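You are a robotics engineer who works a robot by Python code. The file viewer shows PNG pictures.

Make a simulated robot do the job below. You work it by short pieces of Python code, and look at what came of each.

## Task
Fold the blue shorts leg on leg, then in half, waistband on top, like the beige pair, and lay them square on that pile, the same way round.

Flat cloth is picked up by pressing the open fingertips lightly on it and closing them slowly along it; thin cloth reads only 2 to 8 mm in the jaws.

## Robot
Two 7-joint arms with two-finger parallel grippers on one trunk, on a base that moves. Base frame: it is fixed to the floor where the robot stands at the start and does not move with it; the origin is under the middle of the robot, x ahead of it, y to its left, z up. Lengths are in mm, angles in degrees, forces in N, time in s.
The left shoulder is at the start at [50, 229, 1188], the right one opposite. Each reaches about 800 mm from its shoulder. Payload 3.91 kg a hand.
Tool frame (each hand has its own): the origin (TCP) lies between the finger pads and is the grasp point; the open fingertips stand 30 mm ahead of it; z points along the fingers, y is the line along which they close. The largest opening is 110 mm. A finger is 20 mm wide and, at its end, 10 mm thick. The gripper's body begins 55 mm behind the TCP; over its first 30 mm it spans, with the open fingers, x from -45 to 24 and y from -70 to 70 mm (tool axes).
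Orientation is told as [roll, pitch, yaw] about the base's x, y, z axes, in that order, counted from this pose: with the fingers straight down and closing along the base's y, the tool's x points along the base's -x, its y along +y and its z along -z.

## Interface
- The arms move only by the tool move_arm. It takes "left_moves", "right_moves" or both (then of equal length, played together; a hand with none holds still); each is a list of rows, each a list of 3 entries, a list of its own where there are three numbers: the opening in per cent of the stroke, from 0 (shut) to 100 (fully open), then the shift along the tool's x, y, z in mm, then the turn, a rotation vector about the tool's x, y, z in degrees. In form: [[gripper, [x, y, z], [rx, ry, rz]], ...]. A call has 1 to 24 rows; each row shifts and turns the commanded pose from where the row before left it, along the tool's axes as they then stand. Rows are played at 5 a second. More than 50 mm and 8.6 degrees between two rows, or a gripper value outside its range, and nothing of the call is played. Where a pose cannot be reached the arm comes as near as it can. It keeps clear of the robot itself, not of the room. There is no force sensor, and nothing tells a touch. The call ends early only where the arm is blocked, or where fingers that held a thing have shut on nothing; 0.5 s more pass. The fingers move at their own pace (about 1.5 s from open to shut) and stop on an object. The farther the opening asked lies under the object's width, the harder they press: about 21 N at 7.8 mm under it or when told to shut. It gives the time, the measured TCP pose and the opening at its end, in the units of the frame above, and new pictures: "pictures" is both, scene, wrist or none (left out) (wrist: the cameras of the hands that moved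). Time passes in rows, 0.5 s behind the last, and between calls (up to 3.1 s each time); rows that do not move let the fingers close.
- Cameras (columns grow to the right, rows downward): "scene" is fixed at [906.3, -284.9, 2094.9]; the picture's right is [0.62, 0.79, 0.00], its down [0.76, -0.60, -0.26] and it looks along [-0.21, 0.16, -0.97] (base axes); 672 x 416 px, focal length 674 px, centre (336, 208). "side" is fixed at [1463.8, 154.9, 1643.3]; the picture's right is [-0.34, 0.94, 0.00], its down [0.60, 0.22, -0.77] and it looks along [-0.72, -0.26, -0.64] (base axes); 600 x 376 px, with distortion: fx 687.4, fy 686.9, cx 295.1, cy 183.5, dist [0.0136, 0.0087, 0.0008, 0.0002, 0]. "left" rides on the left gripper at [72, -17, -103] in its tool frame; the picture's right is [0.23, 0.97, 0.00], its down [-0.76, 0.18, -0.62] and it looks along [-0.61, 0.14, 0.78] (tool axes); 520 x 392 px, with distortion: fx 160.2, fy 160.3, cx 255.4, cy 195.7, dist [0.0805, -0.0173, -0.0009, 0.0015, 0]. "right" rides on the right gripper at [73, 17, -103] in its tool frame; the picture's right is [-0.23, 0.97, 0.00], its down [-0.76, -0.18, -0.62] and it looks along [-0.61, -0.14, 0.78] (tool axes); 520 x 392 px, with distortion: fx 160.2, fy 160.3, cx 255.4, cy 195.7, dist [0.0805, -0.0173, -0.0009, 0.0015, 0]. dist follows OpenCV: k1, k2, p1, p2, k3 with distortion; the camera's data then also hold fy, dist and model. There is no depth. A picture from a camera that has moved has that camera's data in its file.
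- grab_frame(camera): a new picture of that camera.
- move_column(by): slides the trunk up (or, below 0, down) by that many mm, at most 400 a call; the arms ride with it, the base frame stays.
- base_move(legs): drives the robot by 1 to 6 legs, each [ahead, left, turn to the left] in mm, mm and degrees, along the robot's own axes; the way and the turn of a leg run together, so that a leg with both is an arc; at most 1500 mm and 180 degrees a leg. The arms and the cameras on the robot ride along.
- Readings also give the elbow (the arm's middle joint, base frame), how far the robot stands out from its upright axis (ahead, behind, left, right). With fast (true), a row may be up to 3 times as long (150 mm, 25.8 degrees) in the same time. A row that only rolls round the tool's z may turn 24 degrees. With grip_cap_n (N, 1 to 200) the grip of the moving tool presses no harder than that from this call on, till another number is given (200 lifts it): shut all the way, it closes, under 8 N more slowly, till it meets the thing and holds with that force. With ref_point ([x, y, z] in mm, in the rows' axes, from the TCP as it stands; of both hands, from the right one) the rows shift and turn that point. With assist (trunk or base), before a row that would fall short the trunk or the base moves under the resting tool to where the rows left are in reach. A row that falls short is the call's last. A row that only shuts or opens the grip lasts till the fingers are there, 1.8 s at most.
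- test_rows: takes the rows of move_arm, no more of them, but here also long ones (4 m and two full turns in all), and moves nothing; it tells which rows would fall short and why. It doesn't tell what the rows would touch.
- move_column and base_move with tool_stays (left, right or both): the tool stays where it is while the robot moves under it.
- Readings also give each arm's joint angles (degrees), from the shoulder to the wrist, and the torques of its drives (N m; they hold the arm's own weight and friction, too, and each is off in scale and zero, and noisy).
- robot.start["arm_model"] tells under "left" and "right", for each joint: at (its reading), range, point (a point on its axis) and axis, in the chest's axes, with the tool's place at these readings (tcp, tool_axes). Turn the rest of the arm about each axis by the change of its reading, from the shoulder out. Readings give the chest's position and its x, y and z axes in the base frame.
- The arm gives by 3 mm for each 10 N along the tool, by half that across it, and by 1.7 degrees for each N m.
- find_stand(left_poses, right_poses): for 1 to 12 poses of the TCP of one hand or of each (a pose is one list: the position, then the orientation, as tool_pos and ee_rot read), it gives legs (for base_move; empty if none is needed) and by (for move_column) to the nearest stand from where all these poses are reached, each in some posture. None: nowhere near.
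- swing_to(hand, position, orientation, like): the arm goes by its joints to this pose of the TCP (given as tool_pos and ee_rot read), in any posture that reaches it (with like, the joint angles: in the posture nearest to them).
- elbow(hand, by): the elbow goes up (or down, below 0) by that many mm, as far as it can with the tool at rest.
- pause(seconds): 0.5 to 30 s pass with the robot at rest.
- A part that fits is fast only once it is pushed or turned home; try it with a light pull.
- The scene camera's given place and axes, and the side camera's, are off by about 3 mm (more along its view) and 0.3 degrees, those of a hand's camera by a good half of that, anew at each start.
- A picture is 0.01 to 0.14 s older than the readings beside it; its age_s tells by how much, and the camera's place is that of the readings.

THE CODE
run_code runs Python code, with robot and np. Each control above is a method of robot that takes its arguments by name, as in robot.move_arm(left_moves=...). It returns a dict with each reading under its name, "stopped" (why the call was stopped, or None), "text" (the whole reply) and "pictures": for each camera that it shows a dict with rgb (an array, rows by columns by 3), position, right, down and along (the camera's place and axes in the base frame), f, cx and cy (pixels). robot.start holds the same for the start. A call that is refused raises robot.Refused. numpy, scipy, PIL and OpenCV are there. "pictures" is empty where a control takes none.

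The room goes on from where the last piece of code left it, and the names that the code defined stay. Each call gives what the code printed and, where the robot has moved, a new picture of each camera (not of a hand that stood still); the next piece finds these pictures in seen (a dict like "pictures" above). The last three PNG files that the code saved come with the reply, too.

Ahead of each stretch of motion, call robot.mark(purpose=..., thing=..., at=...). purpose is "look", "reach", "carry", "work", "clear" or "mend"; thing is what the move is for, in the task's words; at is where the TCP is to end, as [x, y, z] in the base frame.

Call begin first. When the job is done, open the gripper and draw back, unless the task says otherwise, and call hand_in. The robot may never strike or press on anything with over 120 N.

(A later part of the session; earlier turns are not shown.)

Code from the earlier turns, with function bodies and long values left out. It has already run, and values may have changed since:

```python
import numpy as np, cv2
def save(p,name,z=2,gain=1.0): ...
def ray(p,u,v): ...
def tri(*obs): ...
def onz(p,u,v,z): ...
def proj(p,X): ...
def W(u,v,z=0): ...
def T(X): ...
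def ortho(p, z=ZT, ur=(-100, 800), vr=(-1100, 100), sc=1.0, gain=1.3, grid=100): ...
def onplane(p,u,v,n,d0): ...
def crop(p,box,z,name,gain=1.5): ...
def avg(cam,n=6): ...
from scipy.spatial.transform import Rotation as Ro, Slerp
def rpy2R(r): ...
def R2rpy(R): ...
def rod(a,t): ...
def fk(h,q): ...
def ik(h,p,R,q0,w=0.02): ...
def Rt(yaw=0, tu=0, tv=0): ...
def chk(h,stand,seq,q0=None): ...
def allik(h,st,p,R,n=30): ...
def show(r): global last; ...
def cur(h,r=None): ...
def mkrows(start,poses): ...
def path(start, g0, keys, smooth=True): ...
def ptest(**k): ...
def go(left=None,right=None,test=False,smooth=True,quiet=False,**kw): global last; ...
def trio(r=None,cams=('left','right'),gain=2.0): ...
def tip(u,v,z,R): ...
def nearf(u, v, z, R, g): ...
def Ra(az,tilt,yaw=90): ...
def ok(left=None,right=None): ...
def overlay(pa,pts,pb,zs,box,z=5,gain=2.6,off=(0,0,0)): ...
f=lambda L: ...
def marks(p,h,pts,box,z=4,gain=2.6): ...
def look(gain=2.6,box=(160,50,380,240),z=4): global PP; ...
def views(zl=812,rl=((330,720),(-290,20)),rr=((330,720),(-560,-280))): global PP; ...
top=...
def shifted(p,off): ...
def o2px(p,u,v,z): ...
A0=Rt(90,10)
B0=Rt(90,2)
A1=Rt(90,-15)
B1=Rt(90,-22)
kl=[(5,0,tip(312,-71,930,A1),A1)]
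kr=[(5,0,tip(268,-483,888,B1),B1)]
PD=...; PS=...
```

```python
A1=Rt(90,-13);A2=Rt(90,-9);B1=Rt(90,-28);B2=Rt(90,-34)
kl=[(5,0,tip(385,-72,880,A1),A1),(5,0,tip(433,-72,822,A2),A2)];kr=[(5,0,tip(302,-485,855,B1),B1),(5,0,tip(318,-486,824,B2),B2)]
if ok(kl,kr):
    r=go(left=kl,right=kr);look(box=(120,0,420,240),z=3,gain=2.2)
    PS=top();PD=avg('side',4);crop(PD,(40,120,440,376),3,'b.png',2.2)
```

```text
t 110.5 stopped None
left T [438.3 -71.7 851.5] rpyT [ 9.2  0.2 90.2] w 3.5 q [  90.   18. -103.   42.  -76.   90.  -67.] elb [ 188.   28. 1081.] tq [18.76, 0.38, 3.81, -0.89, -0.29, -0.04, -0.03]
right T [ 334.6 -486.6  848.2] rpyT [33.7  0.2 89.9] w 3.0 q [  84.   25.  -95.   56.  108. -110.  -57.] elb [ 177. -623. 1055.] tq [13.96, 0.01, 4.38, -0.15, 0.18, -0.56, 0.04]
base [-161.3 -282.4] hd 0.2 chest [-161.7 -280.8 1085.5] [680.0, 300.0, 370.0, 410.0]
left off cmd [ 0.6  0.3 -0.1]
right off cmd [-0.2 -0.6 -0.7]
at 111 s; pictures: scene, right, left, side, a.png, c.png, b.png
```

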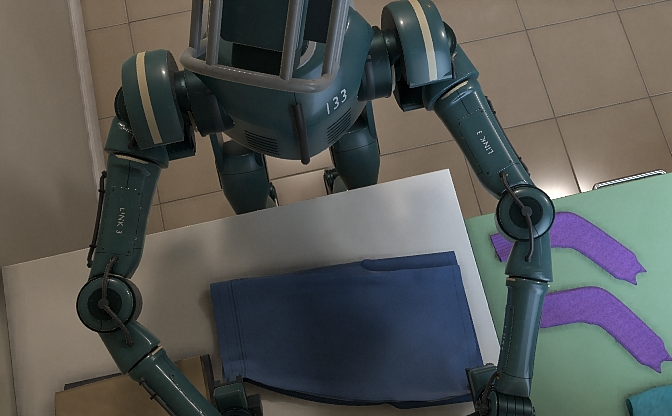

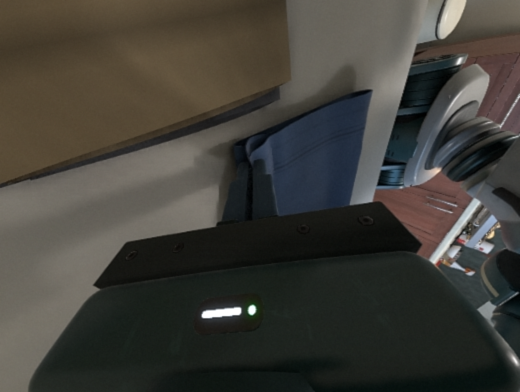

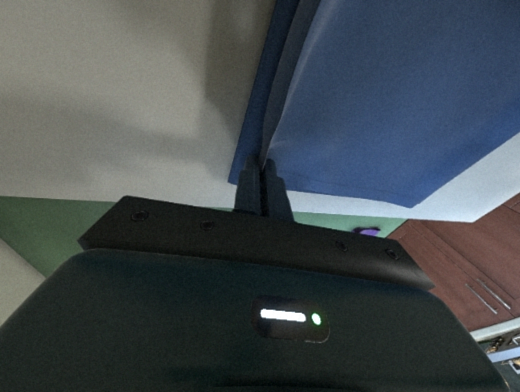

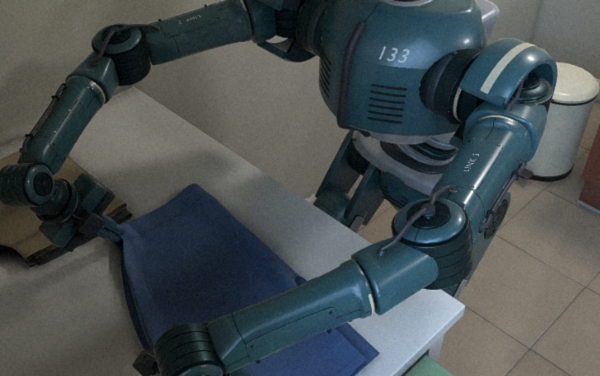

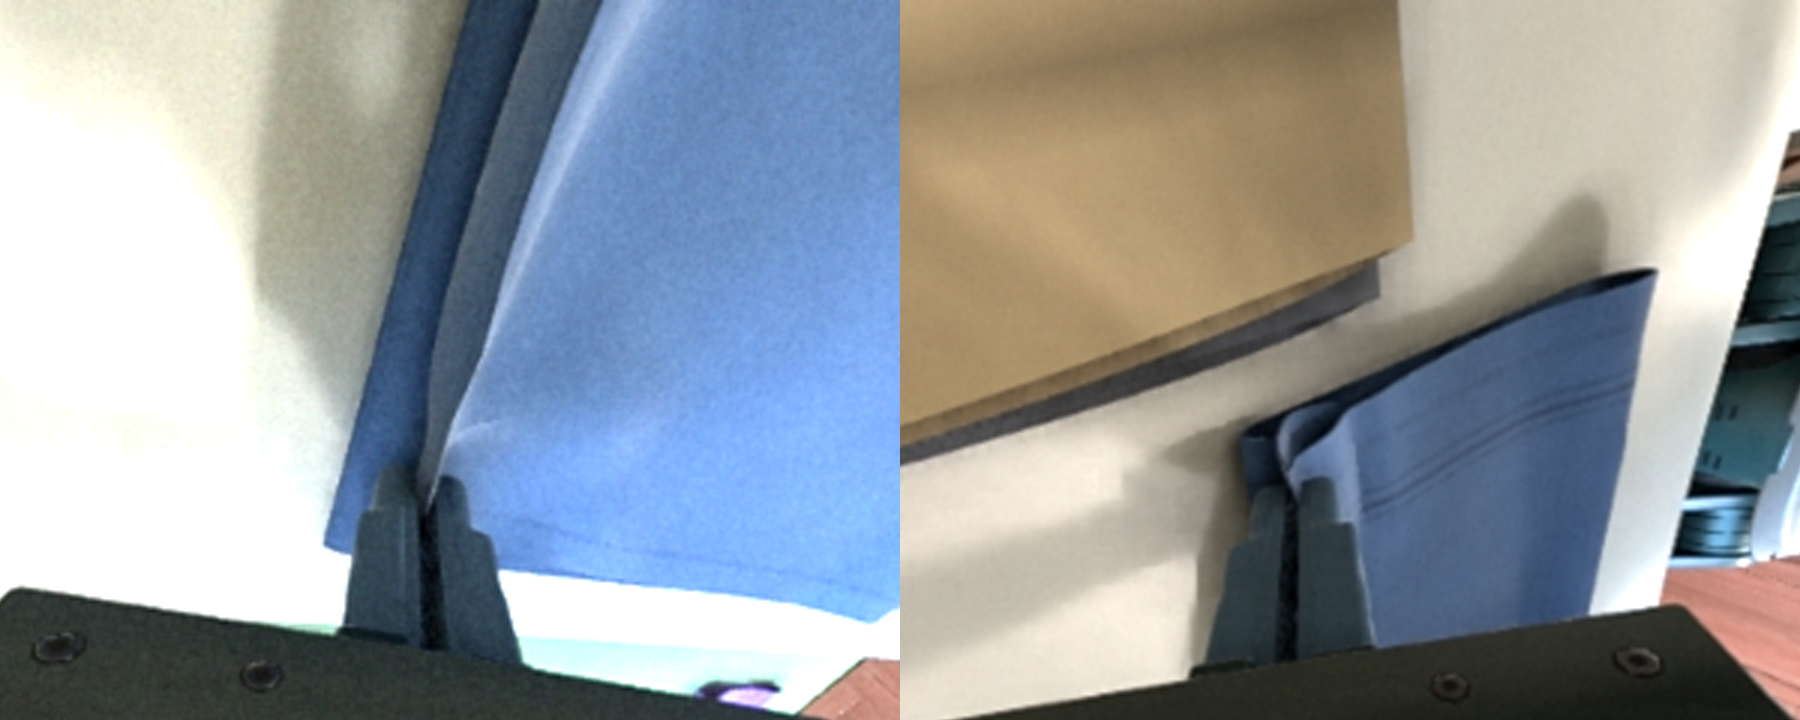

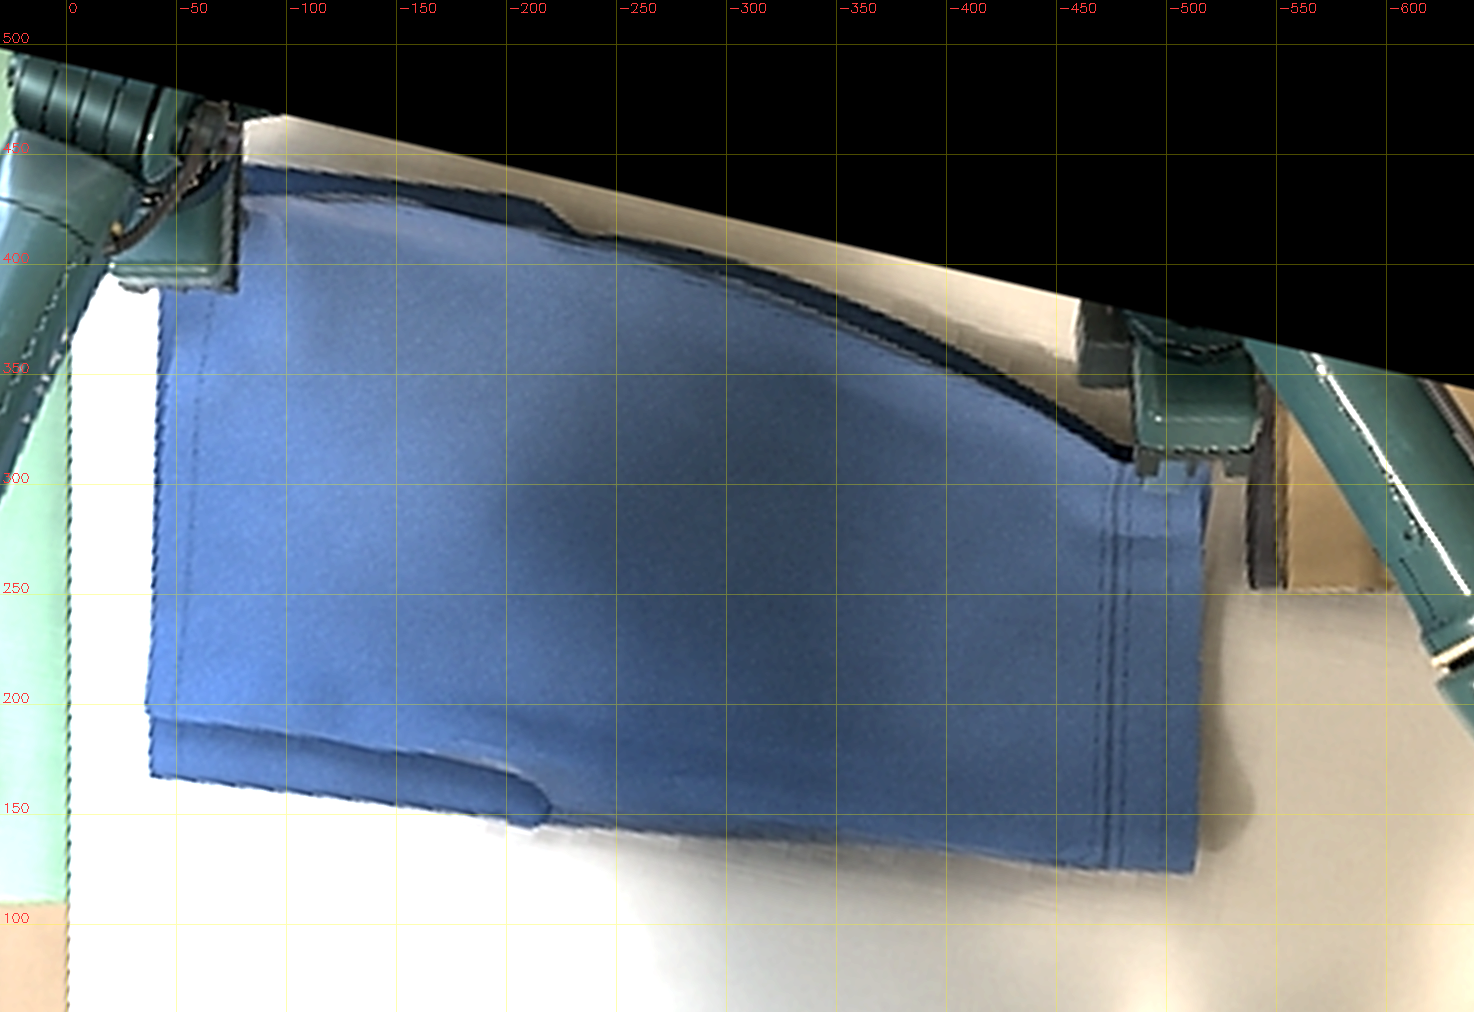

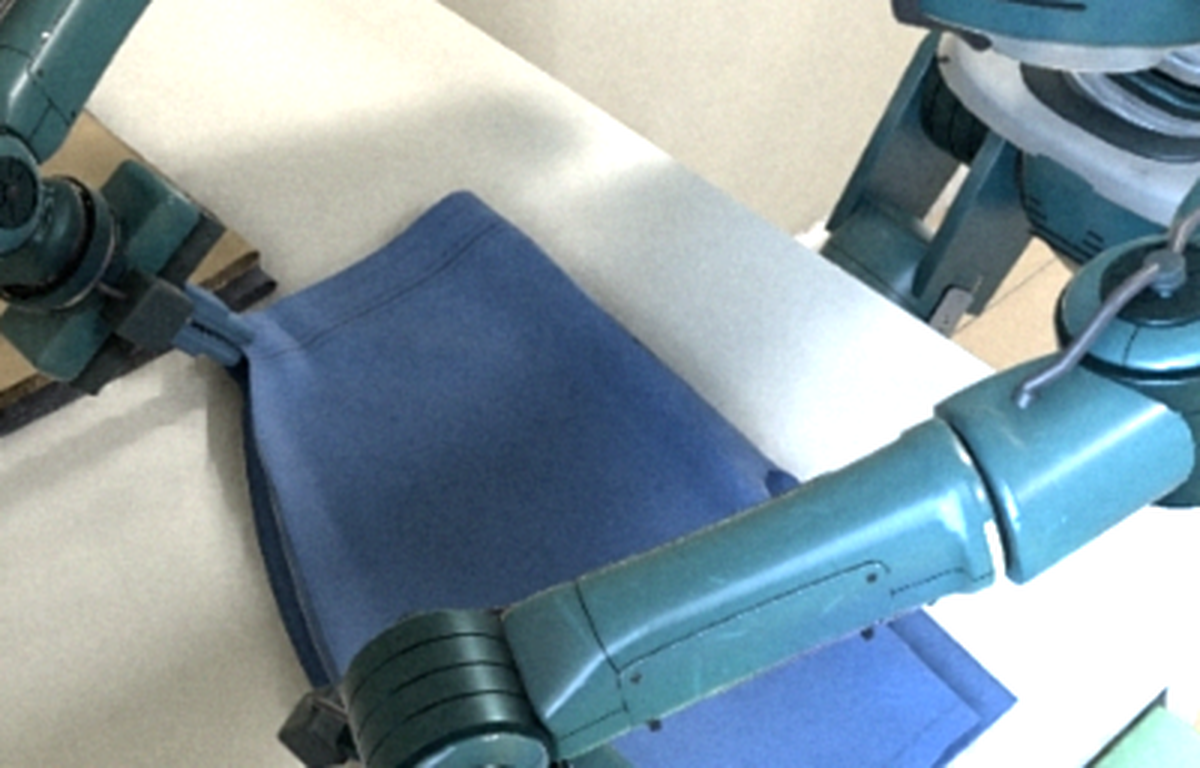

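```python
A0=Rt(90,12);B0=Rt(90,0)
kl=[(5,0,tip(310,-72,940,Rt(90,-8)),Rt(90,-8)),(6,0,tip(160,-72,1066,A0),A0)]
kr=[(5,0,tip(240,-483,900,Rt(90,-18)),Rt(90,-18)),(6,0,tip(150,-481,982,B0),B0)]
A1=Rt(90,-15);A2=Rt(90,-15);B1=Rt(90,-20);B2=Rt(90,-32)
kl2=[(7,0,tip(283,-72,950,A1),A1),(5,0,tip(352,-72,884,A1),A1)]
kr2=[(7,0,tip(242,-483,902,B1),B1),(5,0,tip(283,-485,866,Rt(90,-28)),Rt(90,-28))]
if ok(kl+kl2,kr+kr2):
    robot.mark(purpose='mend',thing='top leg of the blue shorts',at=W(405,-72,852).tolist())
    r=go(left=kl+kl2,right=kr+kr2)
    PS=top();PD=avg('side',4);crop(PD,(40,120,440,376),3,'b.png',2.2)
```

```text
t 115.7 stopped None
left T [360.3 -72.2 912.8] rpyT [15.1  0.2 90. ] w 3.5 q [  98.   31. -102.   70.  -72.   96.  -53.] elb [ 160.   94. 1122.] tq [16.52, -0.14, 5.87, -0.19, -0.04, 0.18, -0.08]
right T [ 296.9 -485.1  892.1] rpyT [28.   0.1 90.2] w 3.0 q [  88.   36.  -93.   78.  109. -106.  -45.] elb [ 153. -673. 1081.] tq [12.8, 0.28, 5.14, -0.06, 0.18, -0.37, 0.03]
base [-161.3 -282.4] hd 0.2 chest [-161.6 -280.7 1088.9] [630.0, 300.0, 440.0, 460.0]
left off cmd [ 0.5 -0.2 -0.2]
right off cmd [-0.2 -0.1 -0.4]
at 116 s; pictures: scene, right, left, side, c.png, b.png
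```

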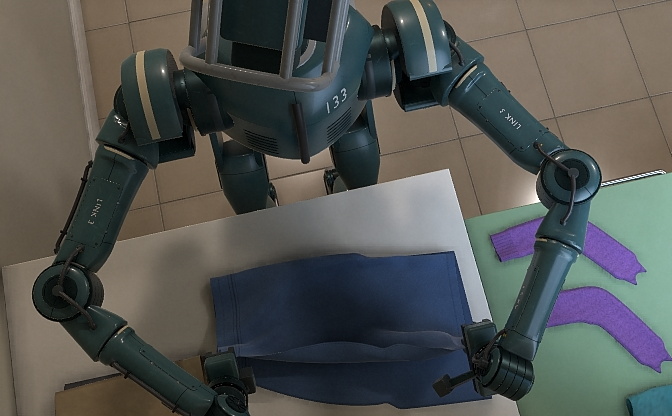

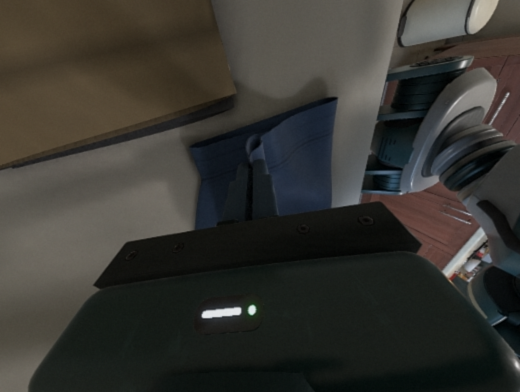

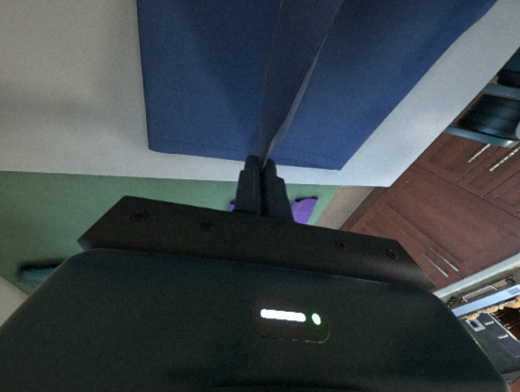

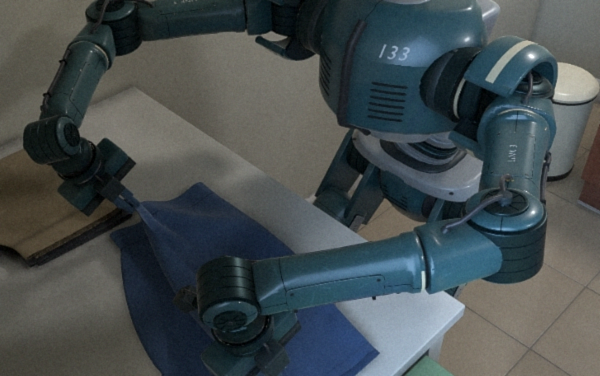

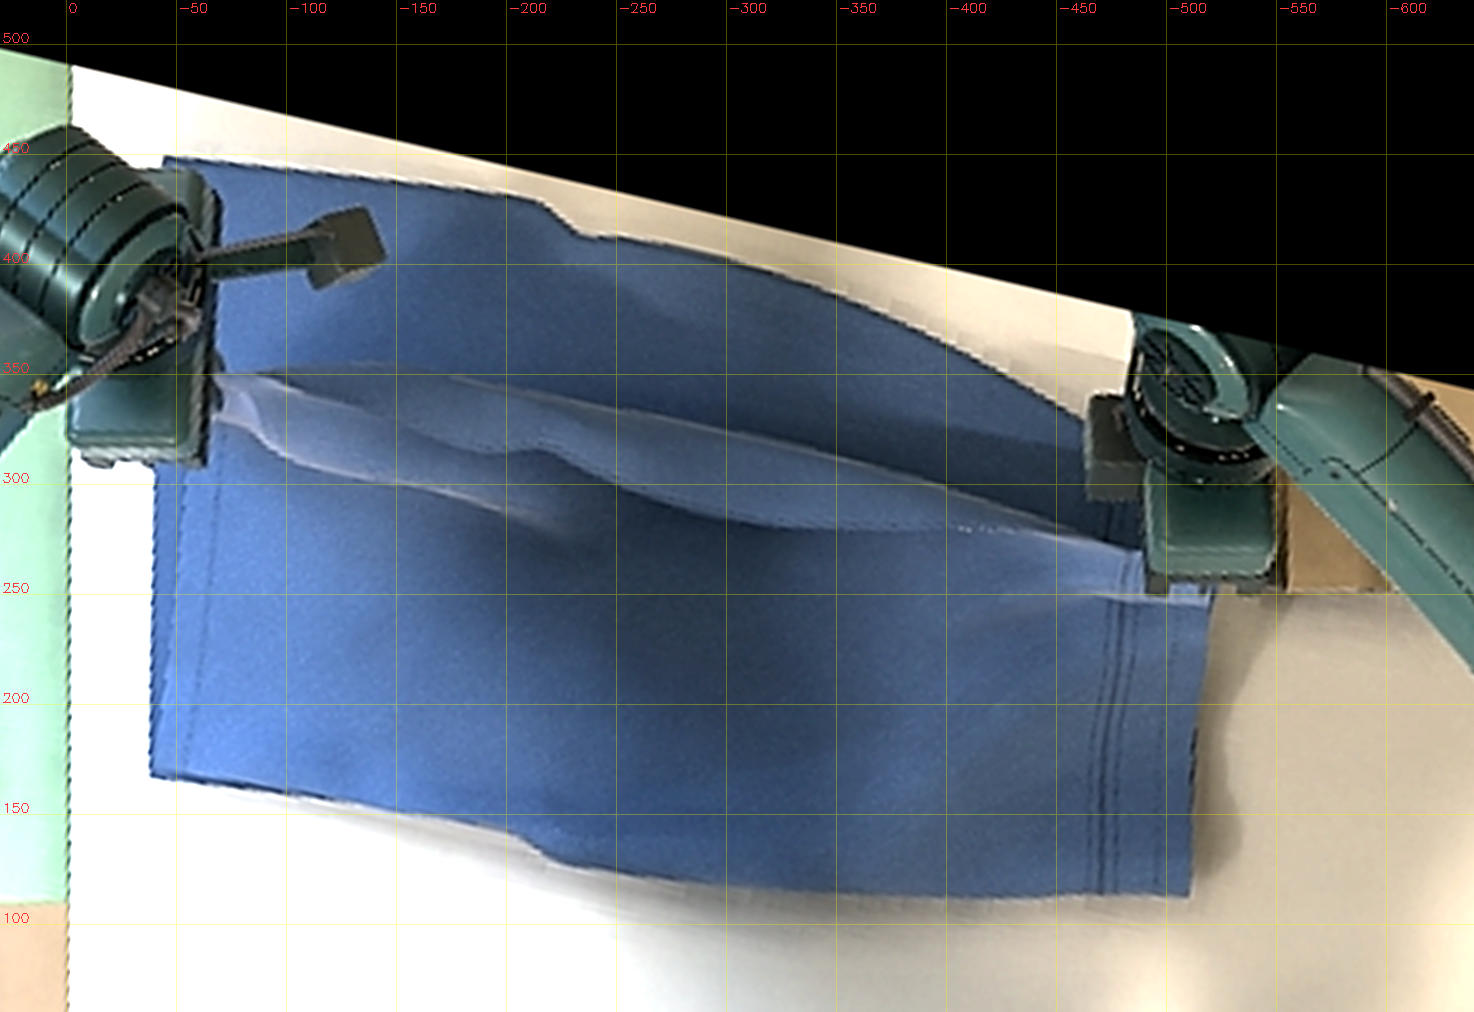

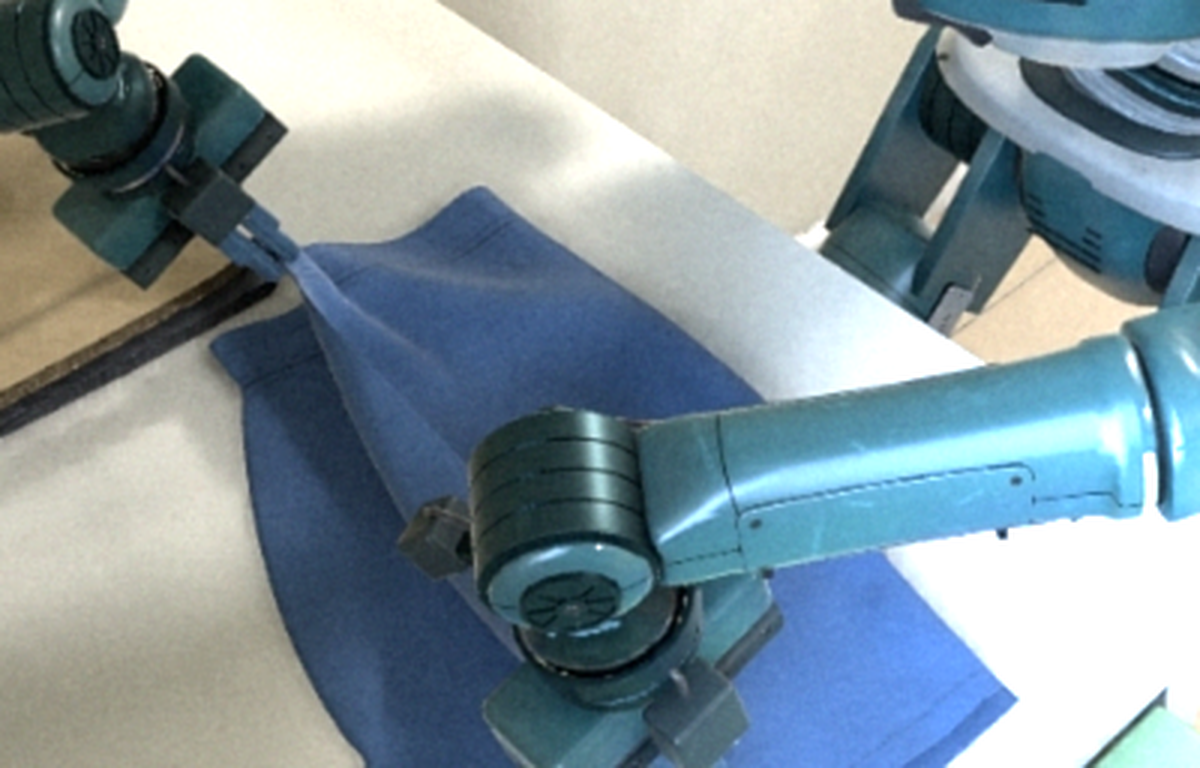

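```python
A2=Rt(90,-17);B2=Rt(90,-36)
kl=[(6,0,tip(405,-68,823,A2),A2)];kr=[(6,0,tip(310,-485,824,B2),B2)]
if ok(kl,kr):
    robot.mark(purpose='work',thing='fold the blue shorts leg on leg',at=W(*kl[-1][2]).tolist())
    r=go(left=kl,right=kr);look(box=(120,0,420,240),z=3,gain=2.2)
    PS=top();PD=avg('side',4);crop(PD,(40,120,440,376),3,'b.png',2.2)
```

```text
t 117.8 stopped None
left T [414.3 -67.8 851.7] rpyT [17.2  0.1 90.1] w 3.5 q [  89.   18. -104.   41.  -74.   96.  -68.] elb [ 188.   25. 1080.] tq [18.73, 0.13, 3.9, -0.2, -0.02, 0.21, -0.08]
right T [ 327.7 -485.6  848. ] rpyT [36.  -0.1 89.9] w 3.0 q [  83.   25.  -94.   56.  108. -111.  -57.] elb [ 176. -622. 1053.] tq [13.68, -0.45, 4.4, 0.0, 0.22, -0.56, 0.06]
base [-161.3 -282.4] hd 0.2 chest [-161.5 -280.7 1088.9] [690.0, 300.0, 370.0, 410.0]
left off cmd [0.5 0.2 0. ]
right off cmd [ 0.  -0.6 -0.3]
at 118 s; pictures: scene, right, left, side, a.png, c.png, b.png
```

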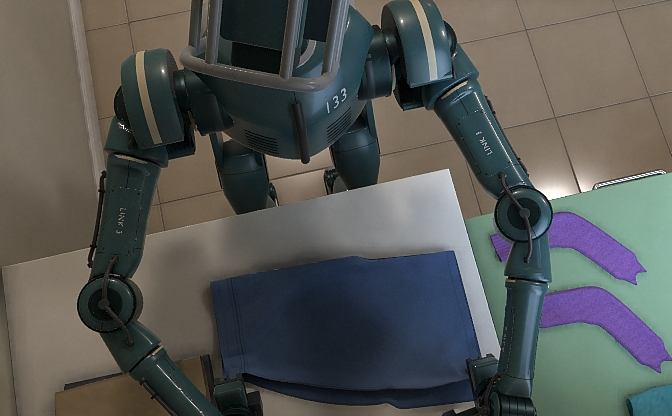

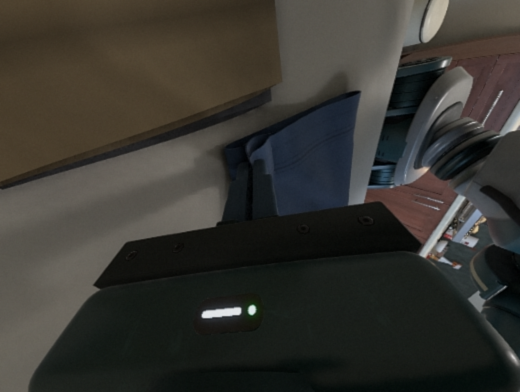

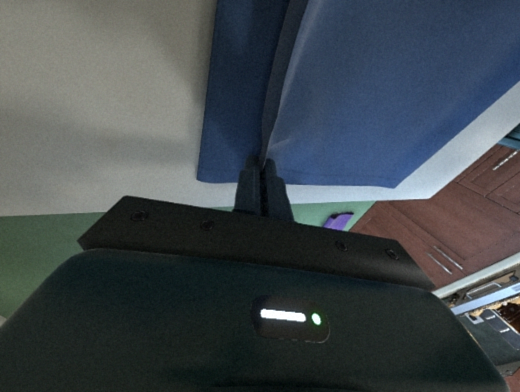

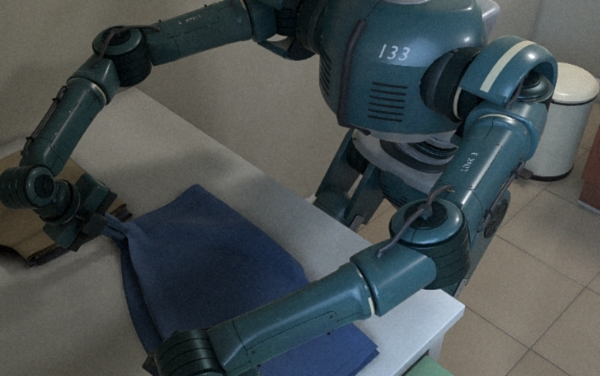

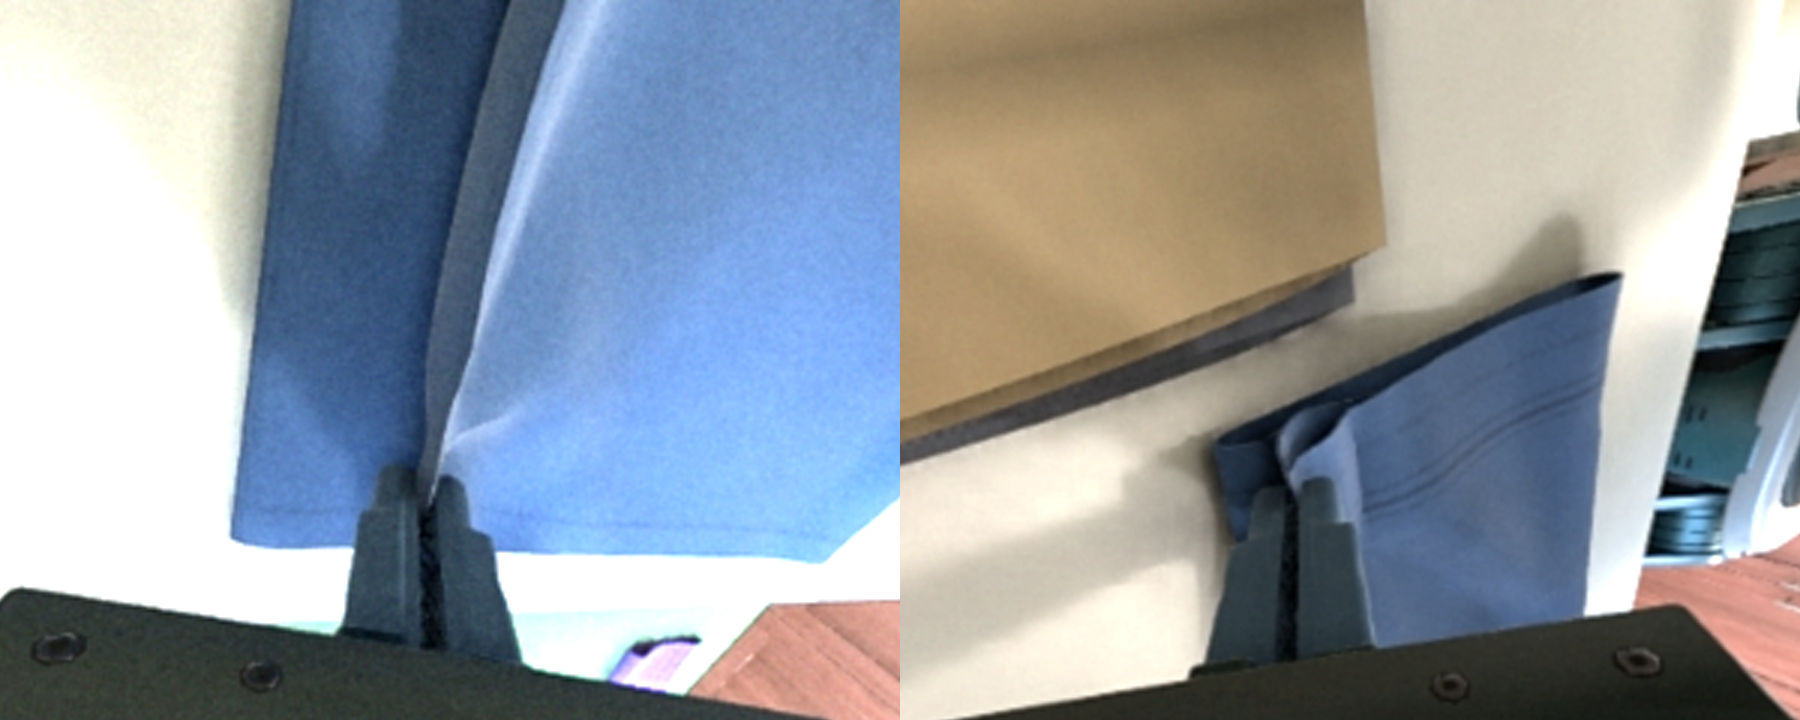

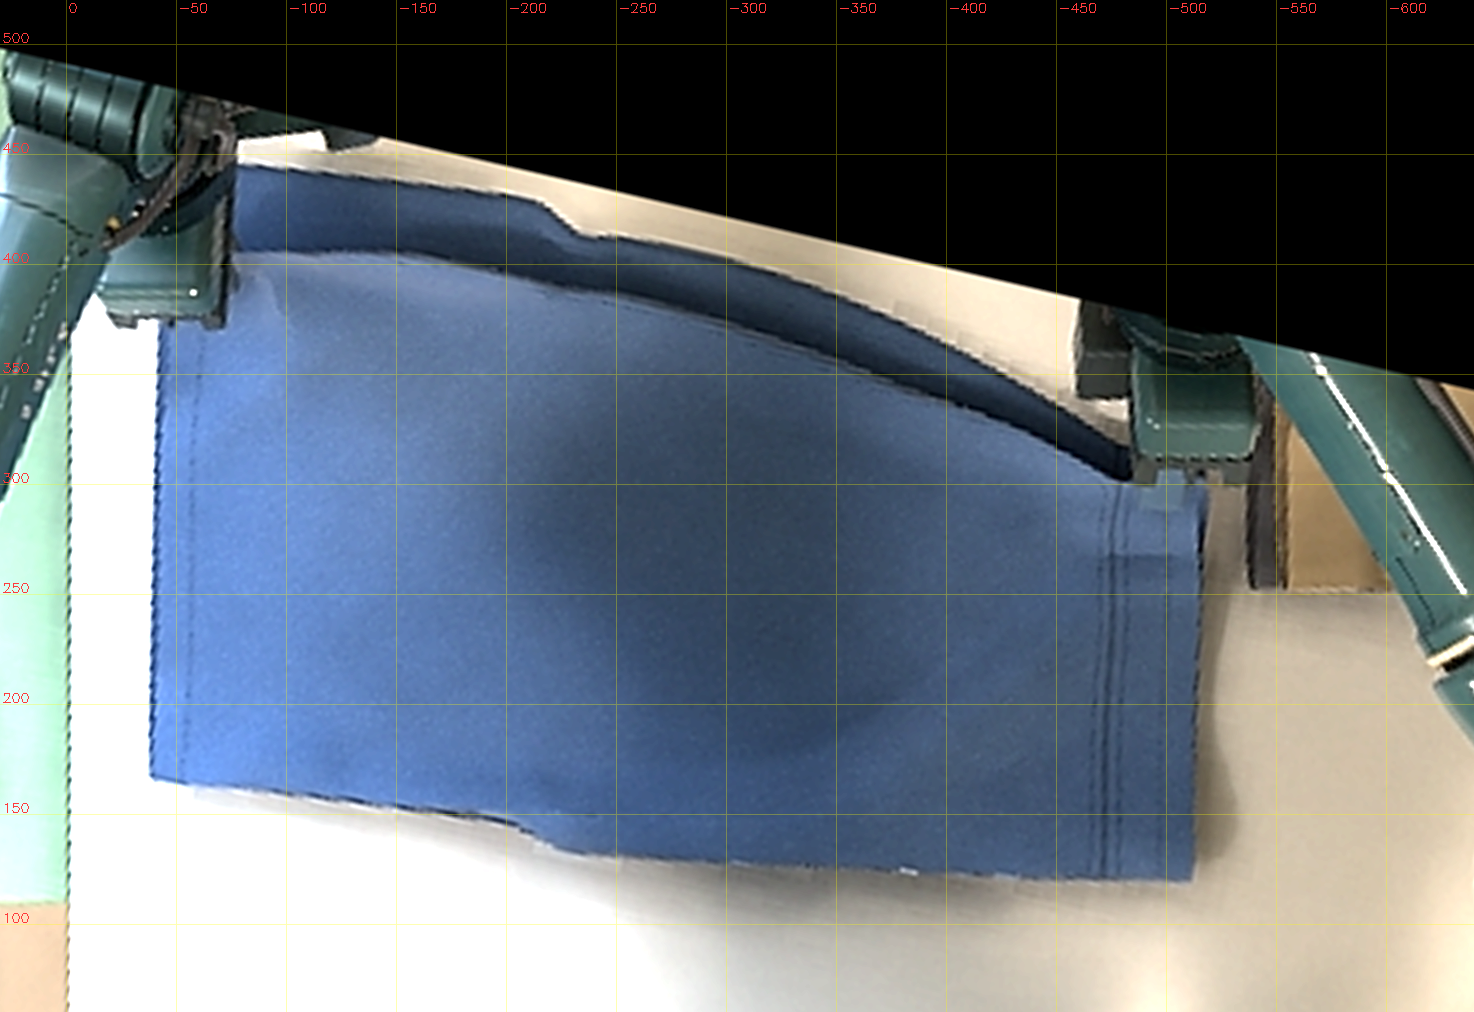

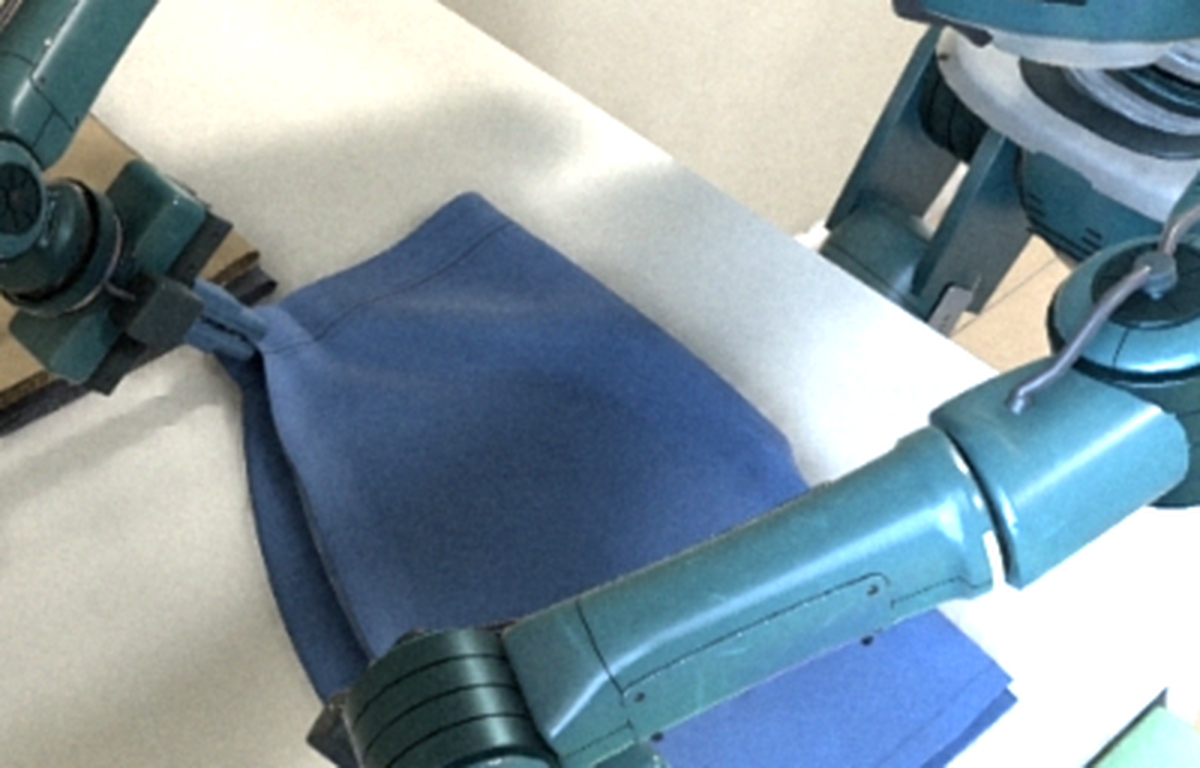

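```python
A3=Rt(90,-10);A4=Rt(90,0);B3=Rt(90,-22);B4=Rt(90,-5)
kl=[(3,18,nearf(407,-68,823,A3,18),A3),(5,20,nearf(438,-68,815,A4,20),A4),(5,40,(430,-120,905),Rt(90))]
kr=[(3,18,nearf(310,-485,829,B3,18),B3),(5,20,nearf(326,-485,818,B4,20),B4),(5,40,(335,-470,905),Rt(90))]
if ok(kl,kr):
    robot.mark(purpose='clear',thing='top leg of the blue shorts',at=W(430,-120,905).tolist())
    r=go(left=kl,right=kr,smooth=False);look(box=(120,0,420,240),z=3,gain=2.2)
    PS=top();PD=avg('side',4);crop(PD,(40,120,440,376),3,'b.png',2.2)
```

```text
t 120.9 stopped None
left T [ 430.1 -119.3  905.4] rpyT [-0.  -0.2 90.2] w 43.5 q [  97.   22. -102.   60.  -80.   85.  -52.] elb [ 180.   46. 1119.] tq [16.83, -1.49, 5.33, -1.03, 0.05, 0.03, -0.1]
right T [ 335.1 -470.   904.9] rpyT [ 0.1  0.  90. ] w 44.3 q [ 93.  41. -93.  93.  92. -89. -37.] elb [ 137. -697. 1099.] tq [11.88, -1.15, 5.79, -0.65, -0.01, -0.09, -0.07]
base [-161.3 -282.4] hd 0.2 chest [-161.4 -280.7 1087.9] [650.0, 300.0, 400.0, 480.0]
left off cmd [0.1 0.7 0.4]
right off cmd [ 0.1 -0.  -0.1]
at 121 s; pictures: scene, right, left, side, a.png, c.png, b.png
```

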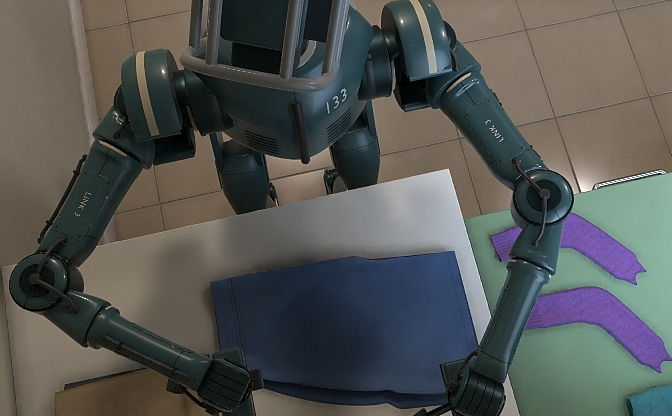

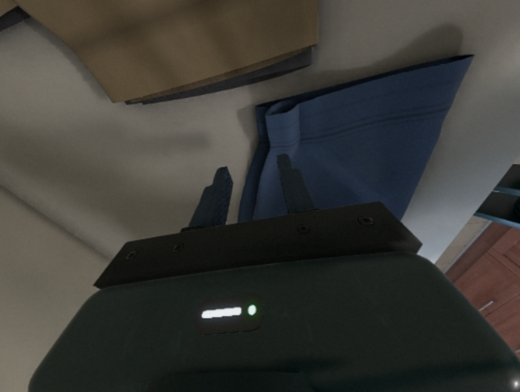

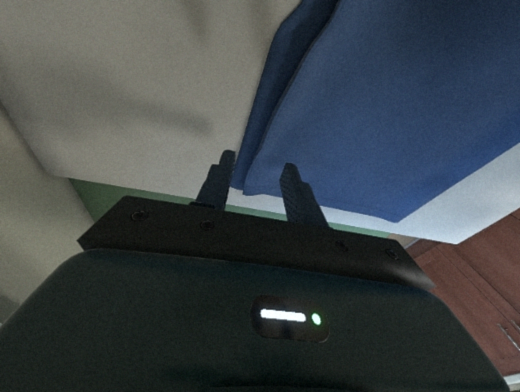

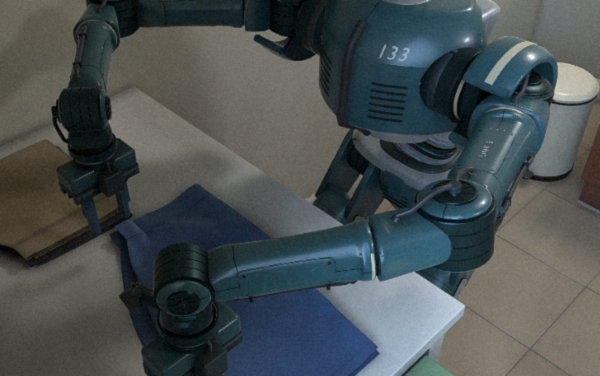

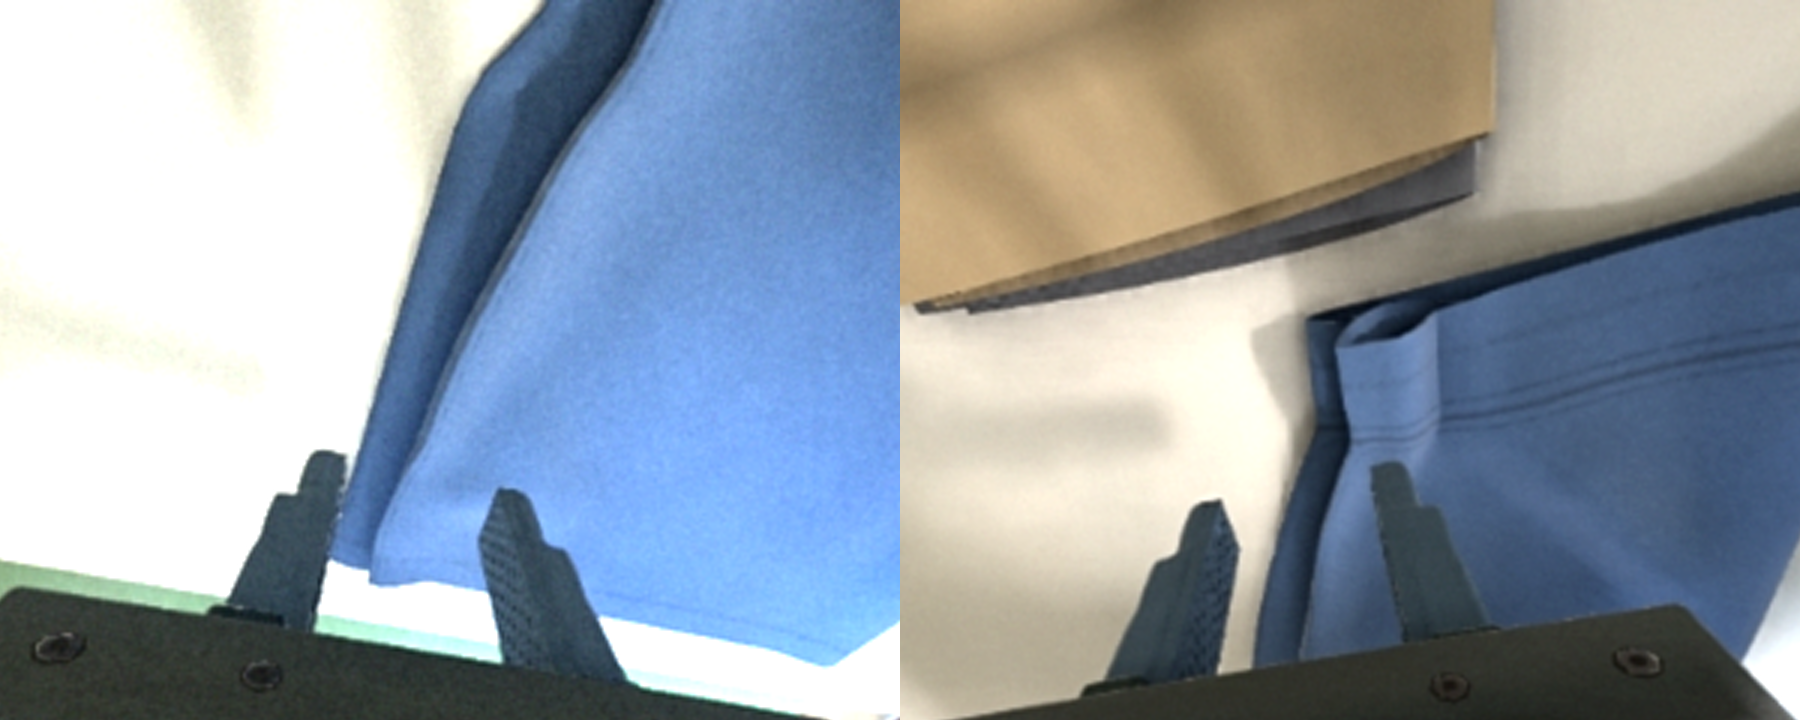

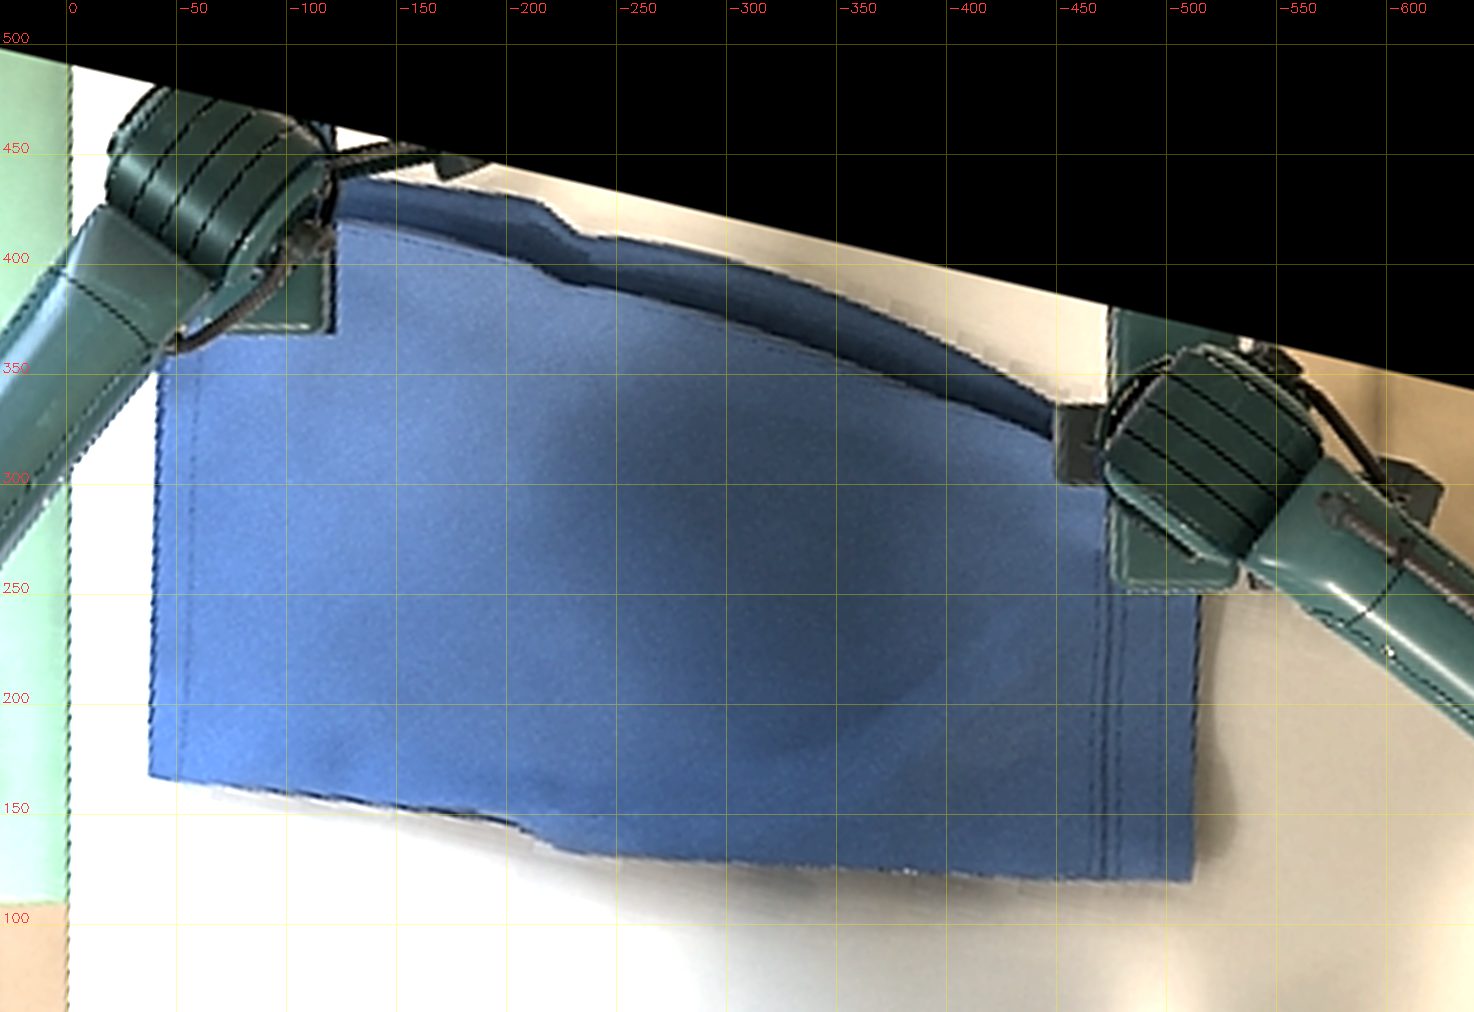

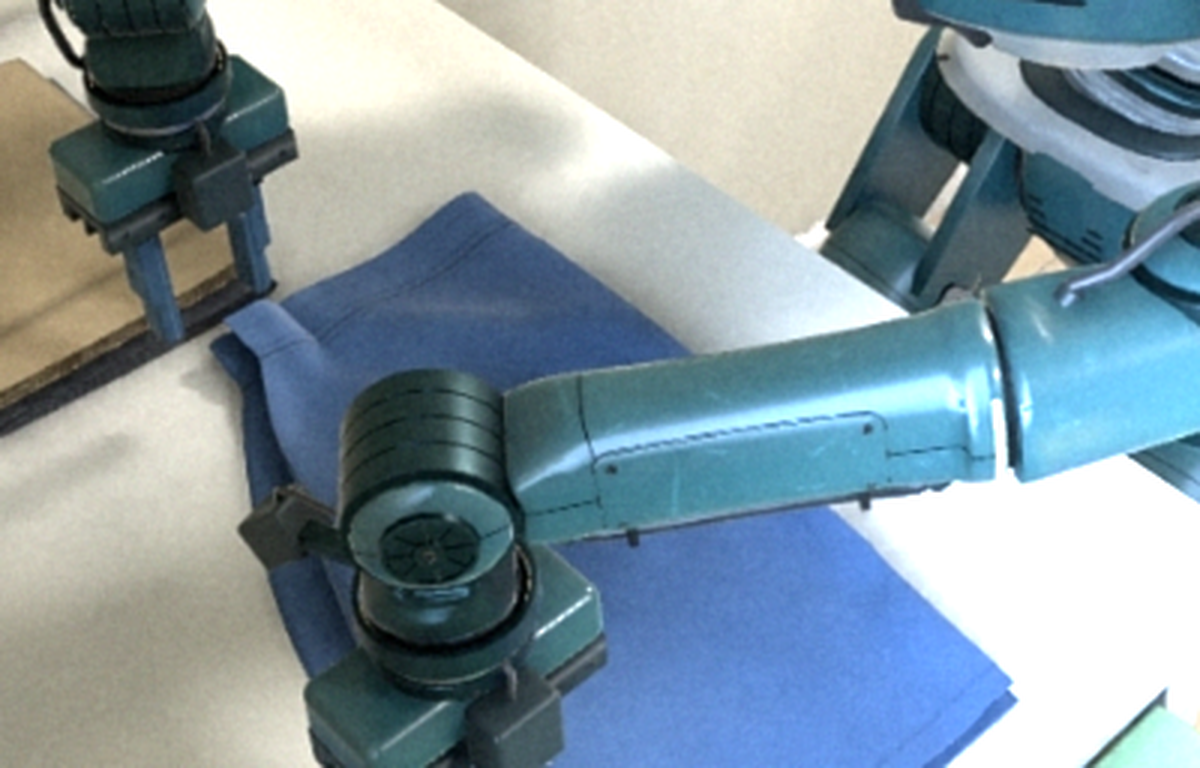

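```python
RB=Rt(90,0,42)
kl=[(5,5,(362,-262,880),Rt(90)),(2,0,(360,-272,853),Rt(90)),(4,0,(400,-272,840),Rt(90)),(3,15,(400,-290,885),Rt(90)),(6,42,(300,-478,885),Rt(90,3))]
kr=[(10,45,tip(165,-480,890,Rt(90,0,25)),Rt(90,0,25)),(10,45,tip(150,-484,850,RB),RB)]
if ok(kl,kr):
    robot.mark(purpose='reach',thing='waistband of the blue shorts',at=W(300,-482,838).tolist())
    r=go(left=kl,right=kr);look(box=(120,0,420,240),z=3,gain=2.2)
    PS=top();PD=avg('side',4);crop(PD,(40,120,440,376),3,'b.png',2.2)
```

```text
left hand would fall short: row 20 (row 20: joint 2 at its end (1 is at the shoulder); short by 19.0 mm and 0.0 degrees; no clear posture reaches the last pose from here; it does with the base 100.0 mm ahead and 0.0 to the left; it does with the tool turned by [-6.0, -14.0, 0.0] degrees about the base axes; with assist the robot looks for a place from which the rows are in reach)
at 121 s; pictures: scene, side
```

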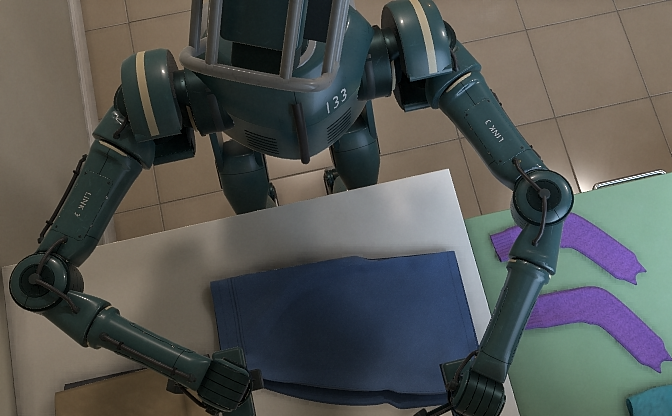

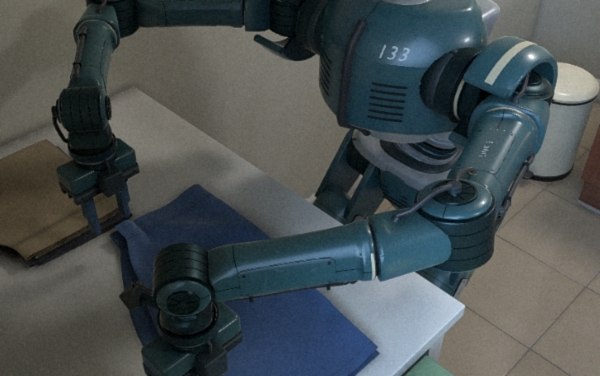

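```python
QL=np.array(last['left_joint angles']);QR=np.array(last['right_joint angles'])
def reach(h,st,p,R,q0=None):
    u0,v0,hd,zc=st;Rb=Ro.from_euler('z',hd,degrees=True).as_matrix();c=np.array([u0,v0,zc])
    q,e=ik(h,Rb.T@(np.array(p)-c),Rb.T@R,(QL if h=='left' else QR) if q0 is None else q0,w=0.01)
    pts=fk(h,q)[2];return e,q,Rb@pts[3]+c,Rb@pts[5]+c
def scan(h,st,u,v,z,tvs,tu=0):
    out=[]
    for tv in tvs:
        R=Rt(90,tu,tv);e,q,el,wr=reach(h,st,tip(u,v,z,R),R)
        out.append(f"{tv}:{'ok' if e<1 and q[3]>14 else int(e)}")
    print(h,st,(u,v),'tu',tu,' '.join(out))
for st in[(-161,-281,0,1089)]:
    scan('left',st,145,-485,812,[-20,-10,0,10,20]);scan('left',st,300,-485,808,[-20,-10,0,10])
    scan('right',st,145,-485,812,[0,20,40]);scan('right',st,300,-485,808,[0,20,40])
    for tu in(0,20):
        scan('left',st,160,-68,835,[-20,-40,-60],tu);scan('left',st,315,-68,835,[-20,-40,-60],tu)
        scan('right',st,160,-68,835,[20,10,0,-10,-20],tu);scan('right',st,315,-68,835,[30,20,10,0,-10],tu)
```

```text
left (-161, -281, 0, 1089) (145, -485) tu 0 -20:ok -10:ok 0:6 10:33 20:61
left (-161, -281, 0, 1089) (300, -485) tu 0 -20:ok -10:ok 0:24 10:50
right (-161, -281, 0, 1089) (145, -485) tu 0 0:ok 20:ok 40:ok
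right (-161, -281, 0, 1089) (300, -485) tu 0 0:ok 20:ok 40:ok
left (-161, -281, 0, 1089) (160, -68) tu 0 -20:ok -40:ok -60:ok
left (-161, -281, 0, 1089) (315, -68) tu 0 -20:ok -40:ok -60:ok
right (-161, -281, 0, 1089) (160, -68) tu 0 20:ok 10:ok 0:12 -10:39 -20:67
right (-161, -281, 0, 1089) (315, -68) tu 0 30:ok 20:ok 10:9 0:34 -10:59
left (-161, -281, 0, 1089) (160, -68) tu 20 -20:22 -40:ok -60:ok
left (-161, -281, 0, 1089) (315, -68) tu 20 -20:ok -40:ok -60:ok
right (-161, -281, 0, 1089) (160, -68) tu 20 20:ok 10:ok 0:19 -10:45 -20:70
right (-161, -281, 0, 1089) (315, -68) tu 20 30:ok 20:ok 10:ok 0:17 -10:42
at 121 s; pictures: none, as the robot has not moved
```

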